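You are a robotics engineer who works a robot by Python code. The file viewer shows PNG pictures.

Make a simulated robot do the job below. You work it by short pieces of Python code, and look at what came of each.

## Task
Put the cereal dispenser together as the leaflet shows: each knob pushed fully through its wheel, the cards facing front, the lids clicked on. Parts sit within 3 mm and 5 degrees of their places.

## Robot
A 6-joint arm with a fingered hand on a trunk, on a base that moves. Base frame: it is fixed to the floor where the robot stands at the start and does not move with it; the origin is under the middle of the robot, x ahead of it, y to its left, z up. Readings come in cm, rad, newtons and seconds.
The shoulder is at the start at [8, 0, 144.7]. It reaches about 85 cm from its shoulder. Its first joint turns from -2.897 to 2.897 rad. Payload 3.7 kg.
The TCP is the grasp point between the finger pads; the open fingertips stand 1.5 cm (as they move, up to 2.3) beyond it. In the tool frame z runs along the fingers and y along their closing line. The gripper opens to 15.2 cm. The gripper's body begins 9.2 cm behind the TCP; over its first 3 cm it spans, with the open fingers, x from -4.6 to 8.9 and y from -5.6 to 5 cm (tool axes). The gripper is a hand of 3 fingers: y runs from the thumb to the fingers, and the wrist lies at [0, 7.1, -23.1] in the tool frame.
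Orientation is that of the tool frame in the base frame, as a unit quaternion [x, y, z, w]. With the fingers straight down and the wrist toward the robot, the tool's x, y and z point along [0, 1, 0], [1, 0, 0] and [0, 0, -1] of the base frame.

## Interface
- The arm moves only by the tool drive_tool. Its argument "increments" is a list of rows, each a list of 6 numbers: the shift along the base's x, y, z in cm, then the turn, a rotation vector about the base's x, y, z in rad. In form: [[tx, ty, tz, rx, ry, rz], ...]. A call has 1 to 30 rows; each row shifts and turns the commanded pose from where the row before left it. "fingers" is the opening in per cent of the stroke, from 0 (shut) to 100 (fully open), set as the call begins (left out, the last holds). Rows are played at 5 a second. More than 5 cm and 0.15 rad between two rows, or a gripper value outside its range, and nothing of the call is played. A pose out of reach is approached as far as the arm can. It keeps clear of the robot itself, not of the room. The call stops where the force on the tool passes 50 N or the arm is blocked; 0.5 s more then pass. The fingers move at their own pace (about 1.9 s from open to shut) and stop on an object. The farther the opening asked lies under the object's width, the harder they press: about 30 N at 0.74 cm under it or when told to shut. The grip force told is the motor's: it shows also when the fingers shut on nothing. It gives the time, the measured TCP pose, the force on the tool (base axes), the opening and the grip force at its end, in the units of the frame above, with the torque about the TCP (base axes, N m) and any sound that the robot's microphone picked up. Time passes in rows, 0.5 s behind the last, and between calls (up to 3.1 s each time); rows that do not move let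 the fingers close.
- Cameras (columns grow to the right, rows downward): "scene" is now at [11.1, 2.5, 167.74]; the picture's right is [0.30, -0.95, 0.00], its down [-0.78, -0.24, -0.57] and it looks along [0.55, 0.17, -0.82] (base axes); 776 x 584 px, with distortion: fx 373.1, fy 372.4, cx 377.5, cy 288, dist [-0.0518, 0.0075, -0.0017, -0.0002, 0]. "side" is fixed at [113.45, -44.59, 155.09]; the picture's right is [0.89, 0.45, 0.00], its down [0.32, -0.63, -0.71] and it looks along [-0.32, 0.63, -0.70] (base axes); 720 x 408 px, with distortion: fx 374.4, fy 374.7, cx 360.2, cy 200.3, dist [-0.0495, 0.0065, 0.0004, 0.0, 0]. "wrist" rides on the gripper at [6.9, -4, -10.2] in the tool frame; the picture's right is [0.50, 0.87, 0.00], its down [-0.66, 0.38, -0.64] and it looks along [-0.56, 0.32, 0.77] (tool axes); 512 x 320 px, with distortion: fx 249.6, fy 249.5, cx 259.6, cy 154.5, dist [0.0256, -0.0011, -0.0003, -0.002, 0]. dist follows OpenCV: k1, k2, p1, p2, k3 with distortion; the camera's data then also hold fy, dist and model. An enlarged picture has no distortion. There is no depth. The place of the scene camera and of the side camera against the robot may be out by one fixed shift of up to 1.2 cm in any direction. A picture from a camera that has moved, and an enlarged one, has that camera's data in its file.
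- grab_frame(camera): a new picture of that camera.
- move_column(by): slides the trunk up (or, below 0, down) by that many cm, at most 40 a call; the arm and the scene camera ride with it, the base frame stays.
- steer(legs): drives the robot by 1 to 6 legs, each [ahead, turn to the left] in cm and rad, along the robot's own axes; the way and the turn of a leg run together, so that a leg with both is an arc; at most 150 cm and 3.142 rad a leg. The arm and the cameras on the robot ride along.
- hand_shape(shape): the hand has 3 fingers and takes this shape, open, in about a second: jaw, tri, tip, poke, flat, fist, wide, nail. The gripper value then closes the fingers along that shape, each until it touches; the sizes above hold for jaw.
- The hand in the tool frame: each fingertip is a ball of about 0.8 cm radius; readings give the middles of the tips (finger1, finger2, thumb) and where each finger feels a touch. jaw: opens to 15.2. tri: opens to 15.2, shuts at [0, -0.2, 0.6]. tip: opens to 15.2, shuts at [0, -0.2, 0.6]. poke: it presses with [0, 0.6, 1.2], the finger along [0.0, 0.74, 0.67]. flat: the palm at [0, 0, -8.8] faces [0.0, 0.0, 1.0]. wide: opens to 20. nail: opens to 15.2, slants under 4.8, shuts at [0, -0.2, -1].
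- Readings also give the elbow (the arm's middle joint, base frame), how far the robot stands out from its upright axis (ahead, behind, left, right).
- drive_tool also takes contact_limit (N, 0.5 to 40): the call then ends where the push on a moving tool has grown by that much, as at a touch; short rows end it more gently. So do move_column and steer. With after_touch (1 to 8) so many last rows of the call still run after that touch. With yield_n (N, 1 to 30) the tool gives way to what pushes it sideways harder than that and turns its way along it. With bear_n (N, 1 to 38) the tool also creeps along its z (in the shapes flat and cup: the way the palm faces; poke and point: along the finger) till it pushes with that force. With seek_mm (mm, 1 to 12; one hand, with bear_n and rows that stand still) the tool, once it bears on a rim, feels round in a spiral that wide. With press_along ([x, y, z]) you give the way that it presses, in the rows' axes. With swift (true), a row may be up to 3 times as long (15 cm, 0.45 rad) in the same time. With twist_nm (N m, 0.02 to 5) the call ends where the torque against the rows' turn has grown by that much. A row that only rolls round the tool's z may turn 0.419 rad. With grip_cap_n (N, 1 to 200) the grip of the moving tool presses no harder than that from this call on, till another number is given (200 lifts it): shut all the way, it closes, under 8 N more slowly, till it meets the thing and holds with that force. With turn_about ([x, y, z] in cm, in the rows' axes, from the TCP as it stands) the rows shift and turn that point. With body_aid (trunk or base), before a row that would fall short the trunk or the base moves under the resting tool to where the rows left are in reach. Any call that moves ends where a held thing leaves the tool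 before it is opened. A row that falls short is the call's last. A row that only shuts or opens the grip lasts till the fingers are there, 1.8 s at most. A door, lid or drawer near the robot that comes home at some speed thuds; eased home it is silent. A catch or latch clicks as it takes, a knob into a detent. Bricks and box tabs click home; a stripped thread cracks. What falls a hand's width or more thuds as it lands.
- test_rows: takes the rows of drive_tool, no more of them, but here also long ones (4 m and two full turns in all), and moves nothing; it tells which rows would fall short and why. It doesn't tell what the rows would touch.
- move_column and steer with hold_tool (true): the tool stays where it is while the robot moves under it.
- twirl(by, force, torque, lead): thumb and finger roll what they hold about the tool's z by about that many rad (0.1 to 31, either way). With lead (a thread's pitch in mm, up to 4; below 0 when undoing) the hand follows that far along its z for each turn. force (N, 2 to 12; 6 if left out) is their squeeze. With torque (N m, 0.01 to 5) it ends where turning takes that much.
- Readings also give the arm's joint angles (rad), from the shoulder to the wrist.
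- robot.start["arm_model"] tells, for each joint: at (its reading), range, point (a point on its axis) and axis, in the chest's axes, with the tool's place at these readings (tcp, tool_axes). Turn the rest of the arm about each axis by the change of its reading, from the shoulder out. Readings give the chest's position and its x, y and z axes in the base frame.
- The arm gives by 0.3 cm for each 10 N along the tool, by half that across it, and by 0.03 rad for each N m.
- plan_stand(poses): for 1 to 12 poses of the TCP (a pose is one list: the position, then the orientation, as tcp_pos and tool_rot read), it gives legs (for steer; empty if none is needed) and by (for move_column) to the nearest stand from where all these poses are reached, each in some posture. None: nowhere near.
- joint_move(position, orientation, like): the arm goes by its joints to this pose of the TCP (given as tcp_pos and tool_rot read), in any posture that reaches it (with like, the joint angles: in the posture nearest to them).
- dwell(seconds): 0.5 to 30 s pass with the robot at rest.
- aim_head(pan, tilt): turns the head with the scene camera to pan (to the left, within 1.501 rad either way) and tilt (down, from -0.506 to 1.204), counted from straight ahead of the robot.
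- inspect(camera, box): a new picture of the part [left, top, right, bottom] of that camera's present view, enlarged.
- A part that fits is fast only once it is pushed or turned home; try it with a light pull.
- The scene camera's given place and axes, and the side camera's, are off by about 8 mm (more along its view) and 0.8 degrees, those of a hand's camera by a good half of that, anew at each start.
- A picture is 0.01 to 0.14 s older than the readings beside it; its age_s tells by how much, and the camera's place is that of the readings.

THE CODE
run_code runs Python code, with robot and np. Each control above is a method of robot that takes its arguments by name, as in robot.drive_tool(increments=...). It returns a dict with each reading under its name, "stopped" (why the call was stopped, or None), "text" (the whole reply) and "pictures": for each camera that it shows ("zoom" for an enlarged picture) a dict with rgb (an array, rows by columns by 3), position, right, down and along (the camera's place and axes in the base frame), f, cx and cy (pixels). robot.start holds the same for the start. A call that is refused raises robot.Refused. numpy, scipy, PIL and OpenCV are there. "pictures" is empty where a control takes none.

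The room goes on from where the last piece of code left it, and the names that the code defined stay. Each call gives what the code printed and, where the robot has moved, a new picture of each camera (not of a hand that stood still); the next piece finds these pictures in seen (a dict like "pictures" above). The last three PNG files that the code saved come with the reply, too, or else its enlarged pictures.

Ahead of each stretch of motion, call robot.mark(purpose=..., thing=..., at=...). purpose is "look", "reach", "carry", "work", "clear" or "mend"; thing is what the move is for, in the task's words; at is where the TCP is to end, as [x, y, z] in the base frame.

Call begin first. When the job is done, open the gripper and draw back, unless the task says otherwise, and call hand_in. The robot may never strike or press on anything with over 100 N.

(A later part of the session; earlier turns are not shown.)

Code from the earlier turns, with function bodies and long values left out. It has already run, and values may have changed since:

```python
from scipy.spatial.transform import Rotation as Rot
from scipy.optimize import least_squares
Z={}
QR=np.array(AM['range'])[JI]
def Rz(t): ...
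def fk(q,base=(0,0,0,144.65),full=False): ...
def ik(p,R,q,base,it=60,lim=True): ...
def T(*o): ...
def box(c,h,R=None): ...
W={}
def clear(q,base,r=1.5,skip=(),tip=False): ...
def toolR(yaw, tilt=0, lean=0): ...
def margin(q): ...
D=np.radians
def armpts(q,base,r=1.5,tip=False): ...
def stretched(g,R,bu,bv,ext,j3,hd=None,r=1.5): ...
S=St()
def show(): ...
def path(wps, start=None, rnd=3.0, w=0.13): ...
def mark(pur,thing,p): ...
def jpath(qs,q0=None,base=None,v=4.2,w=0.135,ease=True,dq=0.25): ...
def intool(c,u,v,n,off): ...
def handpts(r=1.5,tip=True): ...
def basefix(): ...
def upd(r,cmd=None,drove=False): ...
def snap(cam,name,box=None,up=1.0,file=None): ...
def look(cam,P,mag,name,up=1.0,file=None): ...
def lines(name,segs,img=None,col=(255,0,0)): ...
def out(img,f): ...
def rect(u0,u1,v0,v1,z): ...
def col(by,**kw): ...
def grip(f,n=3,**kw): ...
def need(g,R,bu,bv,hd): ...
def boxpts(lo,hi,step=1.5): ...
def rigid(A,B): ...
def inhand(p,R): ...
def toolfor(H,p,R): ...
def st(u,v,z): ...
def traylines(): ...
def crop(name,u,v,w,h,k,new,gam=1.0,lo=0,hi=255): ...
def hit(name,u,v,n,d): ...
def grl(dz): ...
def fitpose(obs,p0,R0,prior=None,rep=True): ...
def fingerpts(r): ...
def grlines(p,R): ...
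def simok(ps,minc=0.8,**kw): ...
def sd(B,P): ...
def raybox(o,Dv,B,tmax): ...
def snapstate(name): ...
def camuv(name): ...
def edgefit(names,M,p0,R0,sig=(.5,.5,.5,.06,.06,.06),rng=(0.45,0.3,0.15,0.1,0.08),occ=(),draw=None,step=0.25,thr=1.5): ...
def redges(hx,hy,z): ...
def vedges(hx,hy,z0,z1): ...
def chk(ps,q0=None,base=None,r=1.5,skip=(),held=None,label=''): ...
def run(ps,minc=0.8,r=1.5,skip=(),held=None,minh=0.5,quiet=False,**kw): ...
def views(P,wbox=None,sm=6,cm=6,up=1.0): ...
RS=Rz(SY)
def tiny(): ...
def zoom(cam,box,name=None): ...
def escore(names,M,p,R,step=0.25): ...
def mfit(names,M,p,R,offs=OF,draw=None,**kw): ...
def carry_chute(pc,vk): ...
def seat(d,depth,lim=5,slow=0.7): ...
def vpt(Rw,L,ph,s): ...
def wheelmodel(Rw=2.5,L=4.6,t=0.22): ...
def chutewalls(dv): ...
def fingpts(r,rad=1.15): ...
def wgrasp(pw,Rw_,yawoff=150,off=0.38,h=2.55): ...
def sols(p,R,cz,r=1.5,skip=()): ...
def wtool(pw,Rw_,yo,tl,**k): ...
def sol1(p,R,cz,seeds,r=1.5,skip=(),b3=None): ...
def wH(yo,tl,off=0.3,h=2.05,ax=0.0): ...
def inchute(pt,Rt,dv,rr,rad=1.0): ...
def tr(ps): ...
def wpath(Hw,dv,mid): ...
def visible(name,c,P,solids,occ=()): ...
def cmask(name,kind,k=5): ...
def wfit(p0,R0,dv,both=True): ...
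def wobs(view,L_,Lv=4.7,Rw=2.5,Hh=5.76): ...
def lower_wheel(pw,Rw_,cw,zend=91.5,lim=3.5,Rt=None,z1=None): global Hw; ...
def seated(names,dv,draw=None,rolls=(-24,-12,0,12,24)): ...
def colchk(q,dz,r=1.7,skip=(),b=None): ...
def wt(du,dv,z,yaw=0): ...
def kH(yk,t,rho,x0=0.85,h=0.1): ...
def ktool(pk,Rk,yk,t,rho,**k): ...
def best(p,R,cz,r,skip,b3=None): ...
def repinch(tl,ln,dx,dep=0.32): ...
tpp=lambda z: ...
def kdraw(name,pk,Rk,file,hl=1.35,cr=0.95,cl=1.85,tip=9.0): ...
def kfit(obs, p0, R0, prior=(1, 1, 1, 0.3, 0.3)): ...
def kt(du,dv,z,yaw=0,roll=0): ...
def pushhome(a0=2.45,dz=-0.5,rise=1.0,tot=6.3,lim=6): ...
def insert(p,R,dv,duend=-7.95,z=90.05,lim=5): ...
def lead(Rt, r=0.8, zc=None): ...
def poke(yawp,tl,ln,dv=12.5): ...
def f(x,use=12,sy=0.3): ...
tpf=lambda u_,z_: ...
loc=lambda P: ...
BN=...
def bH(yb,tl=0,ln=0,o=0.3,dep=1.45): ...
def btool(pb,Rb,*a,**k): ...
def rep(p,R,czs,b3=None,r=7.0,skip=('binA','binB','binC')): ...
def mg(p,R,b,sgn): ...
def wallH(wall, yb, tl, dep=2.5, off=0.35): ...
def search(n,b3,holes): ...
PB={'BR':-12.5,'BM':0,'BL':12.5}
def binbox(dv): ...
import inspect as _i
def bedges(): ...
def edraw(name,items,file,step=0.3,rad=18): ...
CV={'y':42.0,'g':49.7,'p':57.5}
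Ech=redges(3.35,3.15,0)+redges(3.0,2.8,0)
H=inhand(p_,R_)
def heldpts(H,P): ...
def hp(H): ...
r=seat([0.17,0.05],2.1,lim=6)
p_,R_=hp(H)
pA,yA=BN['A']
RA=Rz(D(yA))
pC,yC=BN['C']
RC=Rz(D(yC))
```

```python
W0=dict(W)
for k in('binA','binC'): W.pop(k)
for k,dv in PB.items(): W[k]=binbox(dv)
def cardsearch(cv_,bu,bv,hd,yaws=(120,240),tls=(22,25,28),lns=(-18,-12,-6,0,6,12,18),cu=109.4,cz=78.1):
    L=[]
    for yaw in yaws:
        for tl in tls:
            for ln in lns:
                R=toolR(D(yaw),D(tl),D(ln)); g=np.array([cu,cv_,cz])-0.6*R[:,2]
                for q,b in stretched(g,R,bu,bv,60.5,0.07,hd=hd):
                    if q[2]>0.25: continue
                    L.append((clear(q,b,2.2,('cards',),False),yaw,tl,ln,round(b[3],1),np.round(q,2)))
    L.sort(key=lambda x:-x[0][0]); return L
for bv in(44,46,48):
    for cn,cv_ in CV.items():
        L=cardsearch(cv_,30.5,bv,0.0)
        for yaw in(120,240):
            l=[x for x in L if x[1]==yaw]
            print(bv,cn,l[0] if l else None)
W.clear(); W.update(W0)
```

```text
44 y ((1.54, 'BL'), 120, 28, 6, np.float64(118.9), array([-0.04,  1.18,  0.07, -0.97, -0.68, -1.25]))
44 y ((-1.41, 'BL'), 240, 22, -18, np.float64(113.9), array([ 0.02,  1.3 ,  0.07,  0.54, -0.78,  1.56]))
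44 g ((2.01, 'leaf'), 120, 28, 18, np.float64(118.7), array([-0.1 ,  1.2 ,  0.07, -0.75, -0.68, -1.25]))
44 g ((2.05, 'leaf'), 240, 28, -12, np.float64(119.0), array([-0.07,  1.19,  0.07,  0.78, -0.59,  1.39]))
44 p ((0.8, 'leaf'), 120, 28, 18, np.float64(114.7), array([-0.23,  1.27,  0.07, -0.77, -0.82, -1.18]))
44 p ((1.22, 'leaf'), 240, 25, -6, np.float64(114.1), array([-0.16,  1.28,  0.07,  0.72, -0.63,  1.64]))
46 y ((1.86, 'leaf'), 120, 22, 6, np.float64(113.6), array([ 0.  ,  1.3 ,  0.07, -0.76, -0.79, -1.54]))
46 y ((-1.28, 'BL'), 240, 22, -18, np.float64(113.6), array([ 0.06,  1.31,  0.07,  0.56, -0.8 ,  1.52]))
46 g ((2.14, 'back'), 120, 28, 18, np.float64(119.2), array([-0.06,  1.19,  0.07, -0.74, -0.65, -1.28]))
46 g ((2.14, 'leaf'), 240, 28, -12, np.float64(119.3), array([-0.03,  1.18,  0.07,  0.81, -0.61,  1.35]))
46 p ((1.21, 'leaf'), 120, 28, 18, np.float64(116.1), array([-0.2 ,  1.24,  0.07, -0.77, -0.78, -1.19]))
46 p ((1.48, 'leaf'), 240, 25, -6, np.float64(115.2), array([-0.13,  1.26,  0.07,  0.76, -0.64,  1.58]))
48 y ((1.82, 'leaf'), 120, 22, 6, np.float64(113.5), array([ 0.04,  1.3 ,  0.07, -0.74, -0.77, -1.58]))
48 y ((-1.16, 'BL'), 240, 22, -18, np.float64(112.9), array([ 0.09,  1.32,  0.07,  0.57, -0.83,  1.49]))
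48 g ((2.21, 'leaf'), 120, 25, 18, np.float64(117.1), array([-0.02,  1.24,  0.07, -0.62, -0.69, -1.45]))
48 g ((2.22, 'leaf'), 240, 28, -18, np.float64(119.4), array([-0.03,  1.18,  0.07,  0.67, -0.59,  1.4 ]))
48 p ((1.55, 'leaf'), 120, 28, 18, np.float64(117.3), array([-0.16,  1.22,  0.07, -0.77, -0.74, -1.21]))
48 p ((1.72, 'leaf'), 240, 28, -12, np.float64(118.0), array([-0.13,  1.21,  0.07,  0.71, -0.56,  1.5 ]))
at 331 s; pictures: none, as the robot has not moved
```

```python
W['BM']=binbox(0); W['HM']=box(st(-5.85,0,100.87),(0.6,3.35,0.73),RS)
def bsurf():
    P=[]
    for z_,hh in [(0,5.25),(-3,5.25),(-6,5.25),(-9,5.25),(-11.4,5.25),(-13.2,4.3),(-15,3.35),(-16.1,2.85)]:
        for a_,b_ in redges(hh,hh,z_): P+=list(np.linspace(a_,b_,8)[:-1])
    P+=[(-6.45,y_,z_) for y_ in(-3.35,0,3.35) for z_ in(-7.5,-8.95)]
    return np.array(P)
BS=bsurf()
def nomH(yb,tl=0):
    p,R=bH(yb,tl,0); return -R.T@p,R.T
def bpose(x,b):
    az=np.arctan2(x[1]-b[1],x[0]-b[0]); return np.array(x[:3],float),Rot.from_rotvec(-D(x[4])*np.array([-np.sin(az),np.cos(az),0])).as_matrix()@Rz(D(x[3]))
def carry(H,xs,b,start,sp=4.2,last=2.0,rnd=5):
    wps=[toolfor(H,*bpose(x,b))+(sp,) for x in xs]; wps[-1]=wps[-1][:2]+(last,)
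    return path(wps,start=start,rnd=rnd)
def seedq(p,R,b,sgn):
    az=np.arctan2(p[1]-b[1],p[0]-b[0])-b[2]; return ik(p,R,[-az,0.6,1.0,0.4*sgn,-1.4,sgn*2.2],b,60)
b=(30.4,46,D(-5),147.45)
Hc=nomH(210,0); s0=toolfor(Hc,pC,RC); q0,ok=seedq(*s0,b,1); print(q0,ok)
for cz in (147.45,145,143,141): print(cz,seedq(*s0,b[:3]+(cz,),1))
s1=toolfor(Hc,pC+[0,0,4.5],RC); q1,ok=seedq(*s1,b,1)
xs=[(84,50,110,70,4),(82,38,112.3,50,6),(74,27,111.5,35,3),(75,13,111,5,0),(84,9,112,0,0),(88.2,10.2,111.2,0,0)]
ps=carry(Hc,xs,b,s1); chk(ps,q1,b,7,('binC',),heldpts(Hc,BS))
q=q1
for p,R in ps:
    q,ok=ik(p,R,q,b); Pw=p+heldpts(Hc,BS)@R.T; print(p,round(margin(q),2),min((round(float(sd(B,Pw).min()),2),n) for n,B in W.items() if n!='binC'),clear(q,b,7,('binC',),True))
```

```text
[-0.2   0.65  0.67  0.62 -1.65  1.05] True
147.45 (array([-0.2 ,  0.65,  0.67,  0.62, -1.65,  1.05]), True)
145 (array([-0.2 ,  0.6 ,  0.85,  0.63, -1.77,  1.13]), True)
143 (array([-0.2 ,  0.58,  0.96,  0.64, -1.84,  1.19]), True)
141 (array([-0.2 ,  0.57,  1.06,  0.66, -1.91,  1.24]), True)
 rows 20 bad [2, 3, 4, 5, 6, 7, 8, 9, 10, 11, 12] margin -0.00 jump 0.23 clear (0.15, 'BM', 14) ('held', (-0.33, 'HM', 10)) q [ 0.63  1.08  0.58  0.66 -1.43  1.88]
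[82.17 56.   95.64] 0.11 (6.37, 'table') (7.19, 'leaf')
[82.62 54.34 99.43] 0.04 (6.29, 'shelf') (6.81, 'leaf')
[ 83.07  52.69 103.22] -0.0 (6.41, 'shelf') (7.42, 'leaf')
[ 83.43  50.83 106.75] -0.0 (6.33, 'P1') (9.4, 'leaf')
[ 83.36  48.05 109.11] -0.0 (4.88, 'P1') (10.79, 'leaf')
[ 82.84  44.3  110.25] -0.0 (2.13, 'P1') (11.11, 'leaf')
[ 82.02  40.33 110.93] -0.0 (1.82, 'P1') (7.61, 'BM')
[ 80.49  36.64 111.2 ] -0.0 (1.26, 'BM') (3.98, 'BM')
[ 78.23  33.21 111.07] -0.0 (0.83, 'BM') (2.43, 'BM')
[ 75.89  29.83 110.83] -0.0 (0.08, 'BM') (2.4, 'BM')
[ 74.53  26.32 110.63] -0.0 (-0.33, 'HM') (2.31, 'BM')
[ 74.22  23.08 110.49] -0.0 (0.06, 'HM') (1.56, 'BM')
[ 74.47  19.67 110.37] -0.0 (1.43, 'HM') (1.53, 'BM')
[ 74.89  16.4  110.28] 0.01 (2.06, 'HM') (1.79, 'BM')
[ 76.17  13.7  110.32] 0.1 (0.92, 'HM') (0.15, 'BM')
[ 79.24  11.41 110.62] 0.2 (0.89, 'BM') (1.42, 'BM')
[ 82.71  10.07 110.93] 0.33 (1.58, 'P3') (2.96, 'BM')
[ 85.35   9.74 110.87] 0.44 (1.52, 'P3') (3.31, 'BM')
[ 87.26  10.23 110.53] 0.52 (1.18, 'P3') (2.74, 'BM')
[ 88.2   10.5  110.35] 0.55 (1.0, 'P3') (2.55, 'BM')
at 331 s; pictures: none, as the robot has not moved
```

```python
from scipy.sparse import lil_matrix
import time
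def packW(skip):
    ks=[k for k in W if k not in skip]
    return ks,np.array([W[k][0] for k in ks]),np.array([W[k][1] for k in ks]),np.array([W[k][2] for k in ks])
def sdall(pk,P,rad):
    L=np.abs(np.einsum('bpi,bij->bpj',P[None]-pk[1][:,None],pk[3]))-pk[2][:,None]
    return (np.linalg.norm(np.maximum(L,0),axis=2)+np.minimum(L.max(2),0)-rad).min(1)
def topt(Q,base,r=7,held=None,skip=(),cl=2.5,jm=0.14,wt=3.0,up=None,j3min=0.5,it=40,clo={},ws=1.0):
    Q=np.array(Q,float); N=len(Q); pk=packW(skip); nb=len(pk[0])
    def dist(q):
        P,rad=armpts(q,base,r,True); p,R=fk(q,base)
        if held is not None: P=np.vstack([P,p+held@R.T]); rad=np.r_[rad,np.zeros(len(held))]
        return sdall(pk,P,rad),p,R
    C=np.array([clo.get(k,cl) for k in pk[0]]); d0=dist(Q[0])[0]; d1=dist(Q[-1])[0]
    tgt=[np.minimum(C,np.minimum(d0+0.45*i,d1+0.45*(N-1-i))) for i in range(N)]
    lo=QR[:,0]+jm; lo[2]=j3min; hi=QR[:,1]-jm
    def f(x):
        QQ=np.vstack([Q[0],x.reshape(-1,6),Q[-1]]); o=[]; DD=[dist(q) for q in QQ]
        for i in range(1,N-1):
            d,p,R=DD[i]; q=QQ[i]
            tl=(R@up)[:2] if up is not None else np.zeros(2)
            o.append(np.r_[ws*12*(QQ[i-1]-2*q+QQ[i+1]),ws*0.6*(DD[i-1][1]-2*p+DD[i+1][1]),0.12*(DD[i+1][1]-DD[i-1][1]),4*np.maximum(tgt[i]-d,0),60*np.maximum(np.maximum(lo-q,q-hi),0),wt*tl])
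        return np.concatenate(o)
    m=6+3+3+nb+6+2; Sp=lil_matrix((m*(N-2),6*(N-2)),dtype=int)
    for i in range(N-2): Sp[m*i:m*(i+1),6*max(0,i-1):6*min(N-2,i+2)]=1
    s=least_squares(f,Q[1:-1].ravel(),jac_sparsity=Sp,max_nfev=it,diff_step=None)
    return np.vstack([Q[0],s.x.reshape(-1,6),Q[-1]])
def resamp(Q,N):
    Q=np.array(Q); t=np.linspace(0,len(Q)-1,N); return np.array([np.interp(t,np.arange(len(Q)),Q[:,j]) for j in range(6)]).T
def qs_of(ps,q,b):
    Q=[q]
    for p,R in ps: q,ok=ik(p,R,q,b); Q.append(q)
    return Q
def detail(ps,q,b,r,held=None,skip=(),up=None):
    pk=packW(skip)
    for p,R in ps:
        q,ok=ik(p,R,q,b); s=''
        if held is not None: d=sdall(pk,p+held@R.T,0); s='held %.1f %s'%(d.min(),pk[0][d.argmin()])
        print(np.round(p,1),'yaw %.0f tilt %.0f'%(np.degrees(np.arctan2(R[1,1],R[0,1]))%360,np.degrees(np.arccos(np.clip((R@(up if up is not None else [0,0,-1]))[2],-1,1)))),'m %.2f j3 %.2f'%(margin(q),q[2]),s,clear(q,b,r,skip,True),'' if ok else 'BAD')
t0=time.time()
s1=toolfor(Hc,pC+[0,0,2],RC); q1,ok=seedq(*s1,b,1)
Q=resamp(qs_of(ps,q1,b),20)
Qc=topt(Q,b,7,heldpts(Hc,BS),('binC',),up=Hc[1][:,2],it=60); print(time.time()-t0)
psC=jpath(Qc[1:],Qc[0],b); detail(psC,q1,b,7,heldpts(Hc,BS),('binC',),Hc[1][:,2])
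```

```text
42.85326170921326
[82.1 55.9 93.1] yaw 300 tilt 1 m 0.20 j3 0.93 held 3.8 table (7.78, 'leaf') 
[82.7 54.4 95.9] yaw 292 tilt 1 m 0.15 j3 1.10 held 4.9 shelf (7.11, 'leaf') 
[83.1 53.1 98.2] yaw 285 tilt 1 m 0.14 j3 1.24 held 4.0 shelf (6.48, 'leaf') 
[ 83.4  51.8 100.4] yaw 277 tilt 2 m 0.14 j3 1.37 held 3.7 shelf (6.13, 'leaf') 
[ 83.5  50.4 102.7] yaw 270 tilt 3 m 0.14 j3 1.49 held 3.8 shelf (5.91, 'leaf') 
[ 83.4  48.9 105.1] yaw 263 tilt 5 m 0.14 j3 1.61 held 3.4 P1 (6.27, 'leaf') 
[ 83.1  47.1 107.4] yaw 255 tilt 6 m 0.14 j3 1.72 held 3.0 P1 (7.18, 'leaf') 
[ 82.8  44.9 109.5] yaw 248 tilt 7 m 0.14 j3 1.82 held 2.8 P1 (8.37, 'leaf') 
[ 82.5  42.2 111.4] yaw 241 tilt 9 m 0.14 j3 1.89 held 2.3 P1 (7.28, 'BM') 
[ 82.5  38.7 113.4] yaw 235 tilt 11 m 0.14 j3 1.93 held 4.0 P1 (4.74, 'BM') 
[ 82.8  37.4 112.7] yaw 239 tilt 14 m 0.13 j3 1.82 held 2.9 P1 (3.23, 'BM') 
[ 81.9  34.6 110.9] yaw 237 tilt 13 m 0.13 j3 1.73 held 1.2 BM (-0.33, 'BM') 
[ 81.1  30.7 110.2] yaw 232 tilt 11 m 0.13 j3 1.71 held -1.4 BM (-1.04, 'BM') 
[ 79.9  26.8 109.7] yaw 227 tilt 9 m 0.13 j3 1.69 held -4.2 BM (-0.15, 'BM') 
[ 78.4  23.  109.1] yaw 222 tilt 7 m 0.13 j3 1.67 held -2.2 BM (-0.65, 'BM') 
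[ 76.4  19.5 108.3] yaw 217 tilt 5 m 0.13 j3 1.63 held -0.4 HM (-0.21, 'BM') 
[ 74.2  16.3 107.3] yaw 212 tilt 4 m 0.13 j3 1.54 held 2.3 HM (1.67, 'BM') 
[ 73.1  13.2 108.1] yaw 207 tilt 8 m 0.14 j3 1.43 held 3.0 HM (2.67, 'BM') 
[ 74.7  10.4 110.5] yaw 202 tilt 9 m 0.18 j3 1.29 held 2.6 BM (3.88, 'BM') 
[ 78.3   9.2 111.5] yaw 201 tilt 8 m 0.27 j3 1.10 held 2.5 BM (5.1, 'BM') 
[ 82.3   9.1 111.3] yaw 204 tilt 6 m 0.38 j3 0.89 held 1.7 P3 (4.74, 'BM') 
[ 86.3   9.8 110.7] yaw 208 tilt 2 m 0.50 j3 0.68 held 1.2 P3 (3.42, 'BM') 
[ 88.2  10.5 110.4] yaw 210 tilt 0 m 0.55 j3 0.58 held 1.0 P3 (2.54, 'BM')
at 331 s; pictures: none, as the robot has not moved
```

```python
src=_i.getsource(topt).replace("wt*tl])","wt*tl,6*max(0,np.linalg.norm(DD[i+1][1]-p)-smax),6*max(0,np.linalg.norm(DD[i-1][1]-p)-smax)])").replace("m=6+3+3+nb+6+2;","m=6+3+3+nb+6+4;").replace("ws=1.0)","ws=1.0,smax=4.2)")
exec(src); TOPT_SRC=src
xs=[(83,52,103,55,3),(81,42,112,30,8),(74,32,113,25,10),(70,23,111,15,8),(72,12,111,0,6),(82,9,112,0,3),(88.2,10.2,111.2,0,0)]
ps=carry(Hc,xs,b,s1); Q=resamp(qs_of(ps,q1,b),24)
t0=time.time(); Qc=topt(Q,b,7,heldpts(Hc,BS),('binC','vend','sill','L1','L1k','L2','L2k','cards','back','plate','tray'),up=Hc[1][:,2],it=50); print(time.time()-t0)
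psC=jpath(Qc[1:],Qc[0],b); detail(psC,q1,b,7,heldpts(Hc,BS),('binC',),Hc[1][:,2])
```

```text
26.252522945404053
[81.9 56.2 92.2] yaw 299 tilt 1 m 0.23 j3 0.91 held 2.9 table (7.77, 'leaf') 
[81.8 54.8 94.2] yaw 292 tilt 1 m 0.19 j3 1.08 held 4.9 table (6.38, 'leaf') 
[81.5 53.5 96.4] yaw 284 tilt 1 m 0.16 j3 1.25 held 3.8 shelf (5.18, 'leaf') 
[81.1 52.2 98.5] yaw 277 tilt 1 m 0.15 j3 1.40 held 2.6 shelf (3.86, 'leaf') 
[ 80.8  50.8 100.7] yaw 269 tilt 1 m 0.14 j3 1.55 held 2.7 shelf (3.0, 'leaf') 
[ 80.4  49.4 103. ] yaw 262 tilt 2 m 0.14 j3 1.68 held 2.8 leaf (2.71, 'leaf') 
[ 79.9  47.8 105.2] yaw 255 tilt 4 m 0.14 j3 1.81 held 2.7 leaf (3.59, 'leaf') 
[ 79.5  46.  107.4] yaw 248 tilt 7 m 0.15 j3 1.92 held 2.6 leaf (4.98, 'leaf') 
[ 79.   43.9 109.3] yaw 241 tilt 9 m 0.16 j3 2.02 held 2.6 leaf (6.38, 'leaf') 
[ 78.4  41.5 110.6] yaw 234 tilt 11 m 0.17 j3 2.09 held 2.5 leaf (6.29, 'BM') 
[ 77.8  38.8 111.3] yaw 226 tilt 12 m 0.19 j3 2.13 held 2.6 leaf (4.29, 'BM') 
[ 76.6  35.8 110.7] yaw 218 tilt 11 m 0.21 j3 2.13 held 1.8 leaf (4.36, 'BM') 
[ 74.8  33.  110. ] yaw 212 tilt 8 m 0.18 j3 2.12 held 1.2 leaf (6.79, 'BM') 
[ 73.4  29.4 109.6] yaw 206 tilt 5 m 0.14 j3 2.07 held 2.9 HM (4.64, 'BM') 
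[ 72.8  25.4 109.6] yaw 203 tilt 4 m 0.14 j3 2.01 held 3.1 HM (2.56, 'BM') 
[ 72.7  21.3 109.7] yaw 201 tilt 3 m 0.14 j3 1.92 held 2.6 HM (2.59, 'BM') 
[ 72.8  17.2 110.1] yaw 201 tilt 2 m 0.14 j3 1.80 held 2.6 HM (2.55, 'BM') 
[ 73.8  13.3 110.6] yaw 203 tilt 2 m 0.14 j3 1.63 held 2.6 HM (2.15, 'BM') 
[ 76.5  10.4 111.2] yaw 205 tilt 3 m 0.21 j3 1.43 held 2.7 BM (3.4, 'BM') 
[ 80.2   8.9 111.5] yaw 208 tilt 3 m 0.29 j3 1.19 held 2.4 P3 (4.63, 'BM') 
[ 83.7   9.  111.2] yaw 209 tilt 2 m 0.39 j3 0.95 held 1.9 P3 (4.36, 'BM') 
[ 86.8   9.8 110.6] yaw 210 tilt 1 m 0.50 j3 0.70 held 1.3 P3 (3.2, 'BM') 
[ 88.2  10.5 110.4] yaw 210 tilt 0 m 0.55 j3 0.58 held 1.0 P3 (2.54, 'BM')
at 331 s; pictures: none, as the robot has not moved
```

```python
SK=('vend','sill','L1','L1k','L2','L2k','cards','back','plate','tray')
t0=time.time(); Qc2=topt(resamp(Qc,40),b,7,heldpts(Hc,BS),('binC',)+SK,up=Hc[1][:,2],it=50,smax=2.4,cl=2.8,wt=1.5,ws=2.0); print(time.time()-t0)
psC=jpath(Qc2[1:],Qc2[0],b,v=2.2,w=0.08); detail(psC,q1,b,7,heldpts(Hc,BS),('binC',),Hc[1][:,2])
```

```text
64.73231482505798
[82.  56.4 91.8] yaw 301 tilt 0 m 0.24 j3 0.88 held 2.6 table (7.88, 'leaf') 
[81.9 55.7 93.1] yaw 296 tilt 1 m 0.21 j3 0.98 held 3.8 table (7.26, 'leaf') 
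[81.8 54.9 94.3] yaw 292 tilt 1 m 0.19 j3 1.08 held 5.0 table (6.43, 'leaf') 
[81.7 54.1 95.7] yaw 287 tilt 1 m 0.17 j3 1.19 held 4.2 shelf (5.73, 'leaf') 
[81.6 53.3 97. ] yaw 283 tilt 1 m 0.16 j3 1.29 held 3.8 shelf (5.03, 'leaf') 
[81.4 52.5 98.4] yaw 278 tilt 1 m 0.15 j3 1.38 held 2.9 shelf (4.22, 'leaf') 
[81.2 51.7 99.7] yaw 274 tilt 0 m 0.14 j3 1.47 held 2.9 shelf (3.64, 'leaf') 
[ 81.   50.8 101. ] yaw 269 tilt 1 m 0.14 j3 1.56 held 2.8 shelf (3.19, 'leaf') 
[ 80.7  49.9 102.4] yaw 265 tilt 2 m 0.14 j3 1.64 held 3.2 shelf (2.95, 'leaf') 
[ 80.5  49.  103.8] yaw 260 tilt 3 m 0.14 j3 1.72 held 3.1 leaf (3.16, 'leaf') 
[ 80.2  48.  105.2] yaw 256 tilt 5 m 0.14 j3 1.80 held 3.0 leaf (3.76, 'leaf') 
[ 79.9  46.8 106.6] yaw 252 tilt 6 m 0.14 j3 1.87 held 2.8 leaf (4.58, 'leaf') 
[ 79.6  45.6 108. ] yaw 248 tilt 8 m 0.14 j3 1.94 held 2.9 leaf (5.43, 'leaf') 
[ 79.2  44.2 109.2] yaw 243 tilt 9 m 0.15 j3 2.00 held 2.9 leaf (6.3, 'leaf') 
[ 78.9  42.6 110.2] yaw 239 tilt 11 m 0.15 j3 2.05 held 2.8 leaf (7.09, 'leaf') 
[ 78.5  40.7 111.1] yaw 235 tilt 12 m 0.16 j3 2.10 held 2.7 P1 (5.63, 'BM') 
[ 78.1  38.6 111.5] yaw 231 tilt 13 m 0.17 j3 2.12 held 2.9 leaf (4.07, 'BM') 
[ 77.3  36.6 111.4] yaw 227 tilt 13 m 0.17 j3 2.14 held 2.8 leaf (3.42, 'BM') 
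[ 76.2  34.8 110.9] yaw 225 tilt 11 m 0.15 j3 2.14 held 2.0 leaf (4.2, 'BM') 
[ 74.7  33.7 110.1] yaw 222 tilt 8 m 0.11 j3 2.13 held 1.7 BM (5.82, 'BM') 
[ 73.8  32.6 109.5] yaw 218 tilt 6 m 0.11 j3 2.11 held 2.2 leaf (7.17, 'BM') 
[ 73.   31.4 108.9] yaw 213 tilt 5 m 0.11 j3 2.09 held 2.7 HM (7.26, 'BM') 
[ 72.7  29.5 108.7] yaw 209 tilt 4 m 0.13 j3 2.06 held 3.5 HM (5.35, 'BM') 
[ 72.6  27.3 108.7] yaw 206 tilt 4 m 0.13 j3 2.03 held 3.7 HM (3.65, 'BM') 
[ 72.5  25.1 108.8] yaw 203 tilt 4 m 0.14 j3 1.99 held 3.6 HM (2.91, 'BM') 
[ 72.5  23.  109.1] yaw 202 tilt 3 m 0.14 j3 1.95 held 3.3 HM (2.86, 'BM') 
[ 72.4  20.8 109.4] yaw 201 tilt 3 m 0.14 j3 1.90 held 3.0 HM (2.86, 'BM') 
[ 72.4  18.6 109.6] yaw 200 tilt 3 m 0.14 j3 1.84 held 3.1 HM (2.88, 'BM') 
[ 72.4  16.4 109.9] yaw 200 tilt 2 m 0.14 j3 1.77 held 3.0 HM (2.85, 'BM') 
[ 72.8  14.3 110.3] yaw 201 tilt 2 m 0.14 j3 1.69 held 2.9 HM (2.66, 'BM') 
[ 73.7  12.4 110.7] yaw 202 tilt 2 m 0.16 j3 1.60 held 3.1 BM (2.78, 'BM') 
[ 75.2  10.8 111.1] yaw 203 tilt 2 m 0.19 j3 1.50 held 2.9 BM (3.41, 'BM') 
[ 77.    9.7 111.5] yaw 204 tilt 3 m 0.23 j3 1.39 held 3.5 BM (4.32, 'BM') 
[ 79.    8.9 111.8] yaw 206 tilt 3 m 0.27 j3 1.26 held 3.3 P3 (5.04, 'BM') 
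[ 81.2   8.5 112. ] yaw 207 tilt 3 m 0.32 j3 1.13 held 2.8 P3 (5.35, 'BM') 
[ 83.4   8.6 111.9] yaw 208 tilt 3 m 0.38 j3 0.98 held 2.6 P3 (5.11, 'BM') 
[ 85.4   9.1 111.3] yaw 209 tilt 2 m 0.45 j3 0.83 held 2.0 P3 (4.29, 'BM') 
[ 87.3  10.  110.7] yaw 210 tilt 1 m 0.53 j3 0.66 held 1.3 P3 (3.1, 'BM') 
[ 88.2  10.5 110.4] yaw 210 tilt 0 m 0.55 j3 0.58 held 1.0 P3 (2.54, 'BM')
at 331 s; pictures: none, as the robot has not moved
```

```python
W0=dict(W); W.pop('binC'); W['BR']=binbox(-12.5); W['HR']=box(st(-5.85,-12.5,100.87),(0.6,3.35,0.73),RS)
Ha=nomH(150,4)
s1=toolfor(Ha,pA+[0,0,2],RA); qa,ok=seedq(*s1,b,-1); print(qa,ok)
xs=[(66,18,102,-60,3),(71,25,111,-35,8),(77,33,113,-20,10),(83,36.5,112,0,4),(88.27,35.2,111.2,0,0)]
ps=carry(Ha,xs,b,s1); Q=resamp(qs_of(ps,qa,b),28)
t0=time.time(); Qa=topt(Q,b,7,heldpts(Ha,BS),('binA',)+SK,up=Ha[1][:,2],it=50,smax=2.4,cl=2.6,wt=1.5,ws=2.0); print(time.time()-t0)
psA=jpath(Qa[1:],Qa[0],b,v=2.2,w=0.08); detail(psA,qa,b,7,heldpts(Ha,BS),('binA',),Ha[1][:,2])
W.clear(); W.update(W0)
```

```text
[ 0.64  0.22  1.44 -0.74 -1.5  -1.73] True
57.72874307632446
[62.8 13.6 92. ] yaw 60 tilt 0 m 0.49 j3 1.48 held 2.7 table (10.91, 'Kr') 
[63.8 14.8 93.4] yaw 64 tilt 1 m 0.46 j3 1.56 held 4.1 table (10.35, 'Kr') 
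[64.7 16.1 94.9] yaw 68 tilt 1 m 0.43 j3 1.63 held 5.6 table (9.87, 'HM') 
[65.5 17.3 96.4] yaw 72 tilt 1 m 0.41 j3 1.70 held 7.1 table (8.6, 'HM') 
[66.4 18.6 97.9] yaw 76 tilt 1 m 0.39 j3 1.77 held 8.5 table (7.56, 'HM') 
[67.2 19.9 99.3] yaw 80 tilt 1 m 0.36 j3 1.83 held 7.9 HM (6.81, 'HM') 
[ 68.1  21.2 100.8] yaw 85 tilt 1 m 0.34 j3 1.89 held 6.5 HM (6.2, 'HM') 
[ 68.9  22.5 102.3] yaw 89 tilt 1 m 0.32 j3 1.95 held 5.5 HM (5.63, 'HM') 
[ 69.7  23.8 103.7] yaw 93 tilt 1 m 0.30 j3 2.00 held 4.5 HM (5.51, 'HM') 
[ 70.6  25.2 105.1] yaw 98 tilt 1 m 0.28 j3 2.05 held 3.5 HM (5.91, 'BM') 
[ 71.4  26.6 106.5] yaw 102 tilt 2 m 0.26 j3 2.10 held 2.6 HM (6.06, 'BM') 
[ 72.3  28.  107.8] yaw 106 tilt 2 m 0.24 j3 2.14 held 2.7 BM (6.66, 'BM') 
[ 73.2  29.4 109. ] yaw 111 tilt 3 m 0.23 j3 2.17 held 3.0 BM (6.19, 'BM') 
[ 74.1  30.8 110.1] yaw 115 tilt 3 m 0.21 j3 2.19 held 2.6 leaf (4.86, 'BM') 
[ 75.   32.3 111. ] yaw 119 tilt 4 m 0.20 j3 2.21 held 2.7 leaf (3.77, 'BM') 
[ 75.9  33.7 111.7] yaw 124 tilt 4 m 0.19 j3 2.21 held 2.6 leaf (2.93, 'BM') 
[ 76.8  35.  112.1] yaw 128 tilt 4 m 0.19 j3 2.20 held 2.8 leaf (2.61, 'BM') 
[ 77.8  36.1 112.3] yaw 133 tilt 3 m 0.19 j3 2.17 held 2.5 BM (3.16, 'BM') 
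[ 79.3  36.8 112.4] yaw 137 tilt 3 m 0.22 j3 2.12 held 3.0 BM (4.0, 'BM') 
[ 81.3  36.9 112.3] yaw 141 tilt 2 m 0.26 j3 2.04 held 3.0 P1 (4.35, 'BM') 
[ 83.4  36.5 111.9] yaw 145 tilt 1 m 0.23 j3 1.95 held 2.5 P1 (4.16, 'BM') 
[ 85.4  36.  111.4] yaw 147 tilt 1 m 0.20 j3 1.86 held 2.0 P1 (3.62, 'BM') 
[ 87.3  35.3 110.7] yaw 149 tilt 0 m 0.18 j3 1.77 held 1.3 P1 (2.92, 'BM') 
[ 88.2  34.9 110.3] yaw 150 tilt 0 m 0.16 j3 1.72 held 1.0 P1 (2.44, 'BM')
at 331 s; pictures: none, as the robot has not moved
```

```python
mark('clear','middle bin',S.cp+[0,0,5.5])
ps=[(S.cp+[0,0,0.1],S.cR),(S.cp+[0,0,0.15],S.cR)]
ps=[(S.cp.copy(),S.cR)]+ps+path([(S.cp+[0,0,5.5],S.cR,2.2)],start=ps[-1])
run(ps,r=8.4,minc=0.1,fingers=100)
look('side',st(0,0,101),5,'bd',1.6); edraw('bd',[(bedges(),st(0,0,109.1),RS,(255,0,0))],'a.png',step=0.6)
snap('wrist','w1',up=2.0); edraw('w1',[(bedges(),st(0,0,109.1),RS,(255,0,0))],'b.png',step=0.6);
```

```text
rows 6 bad [] margin 0.32 jump 0.04 clear (0.25, 'BM', 0)  q [-0.56  0.85  1.21 -0.63 -1.68 -2.23]
stop: None | p [ 88.14  23.14 113.27] ang [149.6   -0.32  -1.09] F [ 0.61 -0.61  0.1 ] M [0.   0.01 0.01] w 15.19 g 0.0 
   q [-0.56  0.84  1.21 -0.64 -1.69 -2.22] base [ 30.47  -2.36   0.03 147.43] cmd [ 88.38  22.98 113.44]
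   fingertips: [[7.3, 4.24, 0.68], [-7.31, 4.23, 0.7], [0.08, -8.46, 0.55]] | joints allow a turn about the tool's z of: [1.047, -0.698]
at 334 s; pictures: scene, wrist, side, a.png, b.png
```

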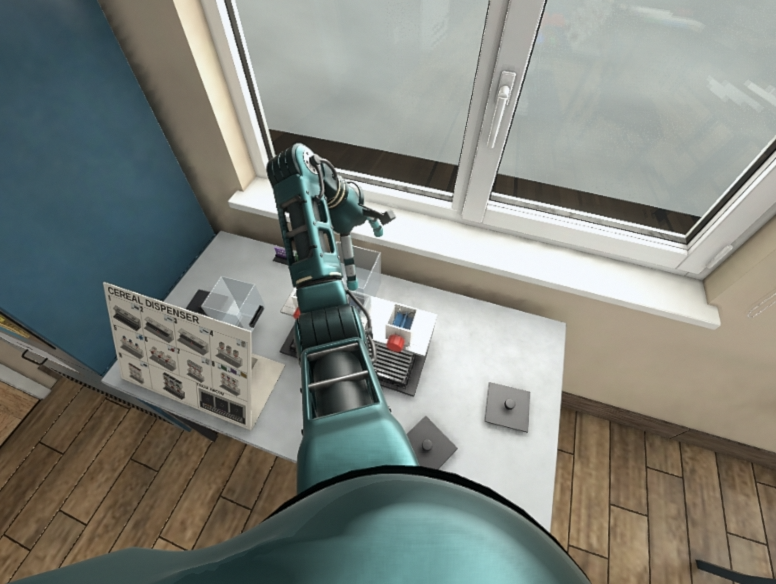

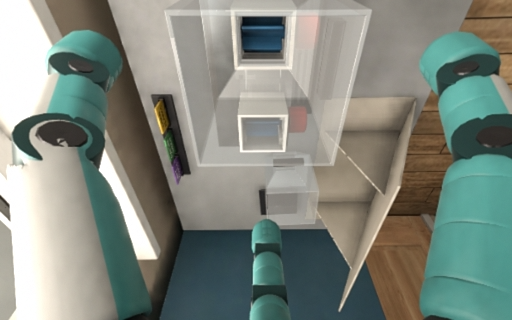

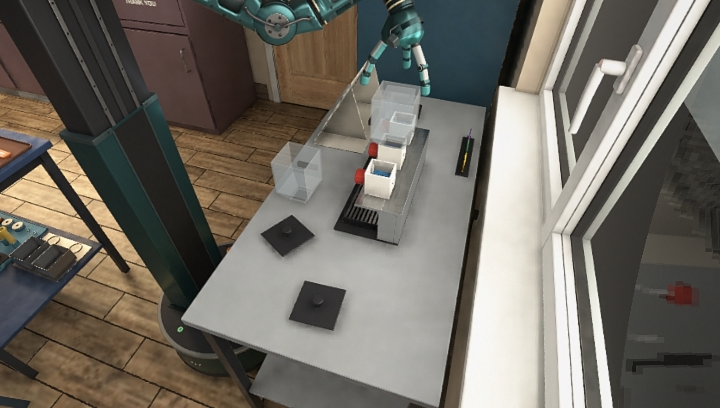

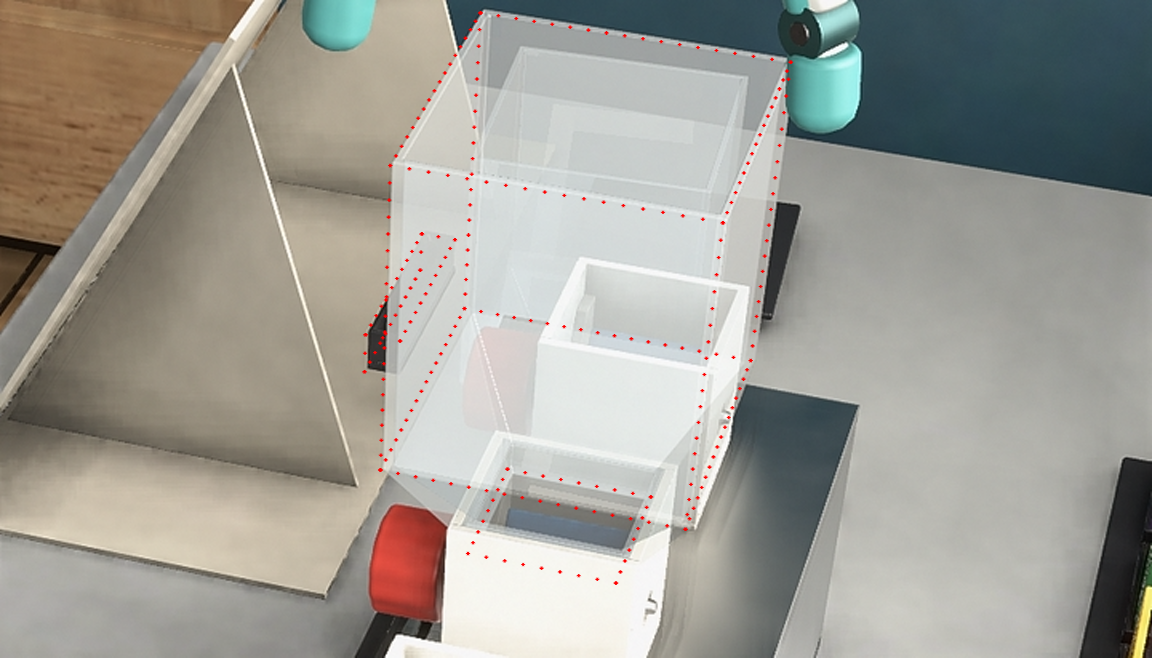

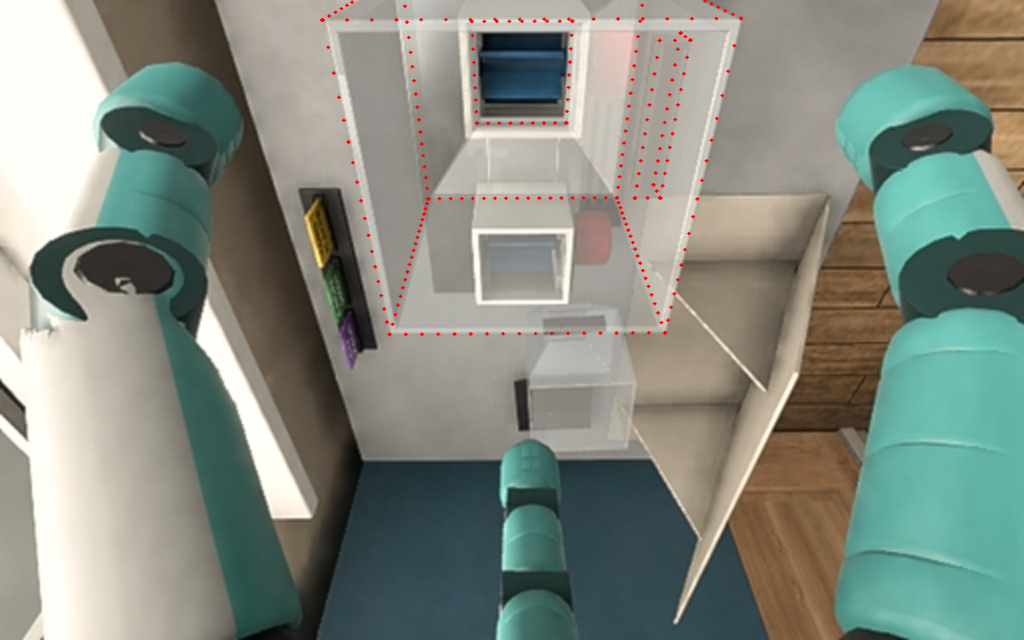

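```python
Z['wl']=Z['w1']
print('leaf corner',T(('wl',797,374),('bd',235,63)))
def simlegs(legs,b):
    x,y,h=b[:3]
    for s,t in legs:
        if abs(t)<1e-9: x+=s*np.cos(h); y+=s*np.sin(h)
        else: k=s/t; x+=k*(np.sin(h+t)-np.sin(h)); y-=k*(np.cos(h+t)-np.cos(h)); h+=t
    return np.array([x,y,h])
t1=-np.pi/2-S.base[2]; legs=[[5*t1,t1],[-47.9,0]]
print(simlegs(legs,S.base),simlegs(legs+[[5*np.pi/2,np.pi/2]],S.base))
gp,gR=btool(pC,RC,210,0,0)
mark('reach','bin for the right chute',gp)
r=robot.steer(legs=[[float(a_),float(b_)] for a_,b_ in legs]); upd(r,drove=True); show(); print(S.base)
```

```text
leaf corner (array([69.96, 40.03, 99.45]), [0.44, 0.44])
[25.34 50.54 -1.57] [30.34 45.54  0.  ]
stop: None | p [ 49.72  -7.06 113.4 ] ang [58.41 -1.02  0.12] F [ 0.64 -0.41 -0.8 ] M [-0.04  0.03  0.02] w 15.19 g 0.1 
   q [-0.56  0.84  1.22 -0.64 -1.69 -2.22] base [ 25.45  51.06  -1.57 147.44] cmd [ 49.72  -7.06 113.4 ]
   fingertips: [[7.3, 4.24, 0.68], [-7.31, 4.23, 0.7], [0.08, -8.46, 0.55]]
(np.float64(25.44507087229581), np.float64(51.064301847977625), np.float64(-1.5660206694829601), 147.43977345920564)
at 341 s; pictures: scene, wrist, side
```

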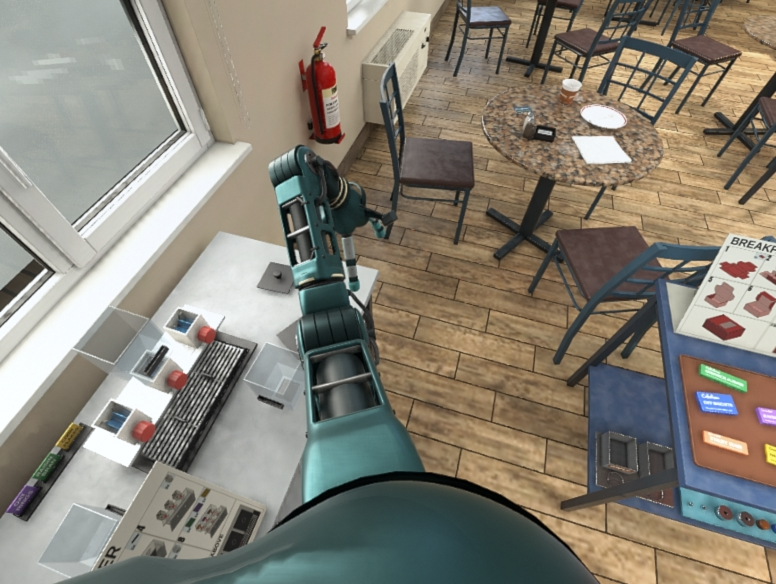

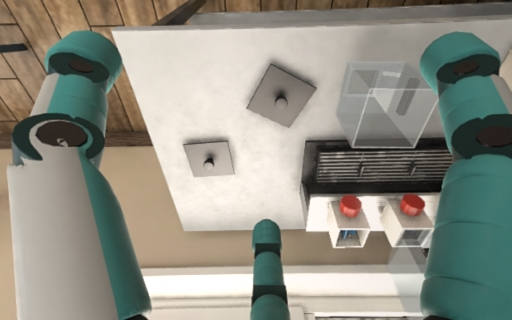

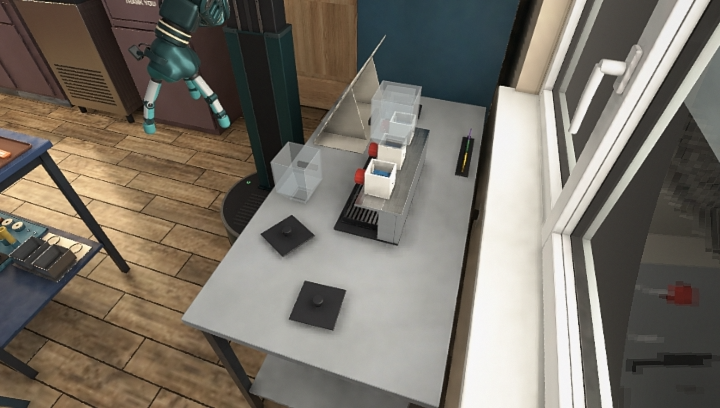

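```python
look('wrist',[65.56,-3.5,76],4,'L1w',2.0); look('wrist',[82.04,-21.05,76],5,'L2w',2.0)
look('scene',[109.4,49.7,77],6,'cs_l',1.6); look('scene',st(-5,0,101),6,'hs_l',1.6); look('scene',[63,13,84],5,'As_l',1.2)
t3=-S.base[2]; legs=[[5.0*t3,t3]]; print(simlegs(legs,S.base))
r=robot.steer(legs=[[float(a_),float(b_)] for a_,b_ in legs]); upd(r,drove=True); show(); print(S.base)
out(Z['L1w']['rgb'],'a.png'); out(Z['cs_l']['rgb'],'b.png'); out(Z['hs_l']['rgb'],'c.png')
```

```text
[30.45 46.09  0.  ]
stop: None | p [ 88.55  70.06 113.28] ang [148.48  -0.31  -1.07] F [ 0.38 -0.16 -0.4 ] M [ 0.03 -0.   -0.02] w 15.19 g 0.1 
   q [-0.56  0.84  1.21 -0.64 -1.69 -2.22] base [ 30.42  45.7    0.01 147.44] cmd [ 88.55  70.06 113.28]
   fingertips: [[7.3, 4.24, 0.68], [-7.31, 4.23, 0.7], [0.08, -8.46, 0.55]]
(np.float64(30.421226810407745), np.float64(45.70206162773634), np.float64(0.006600412079707185), 147.44230503820555)
at 345 s; pictures: scene, wrist, side, a.png, b.png, c.png
```

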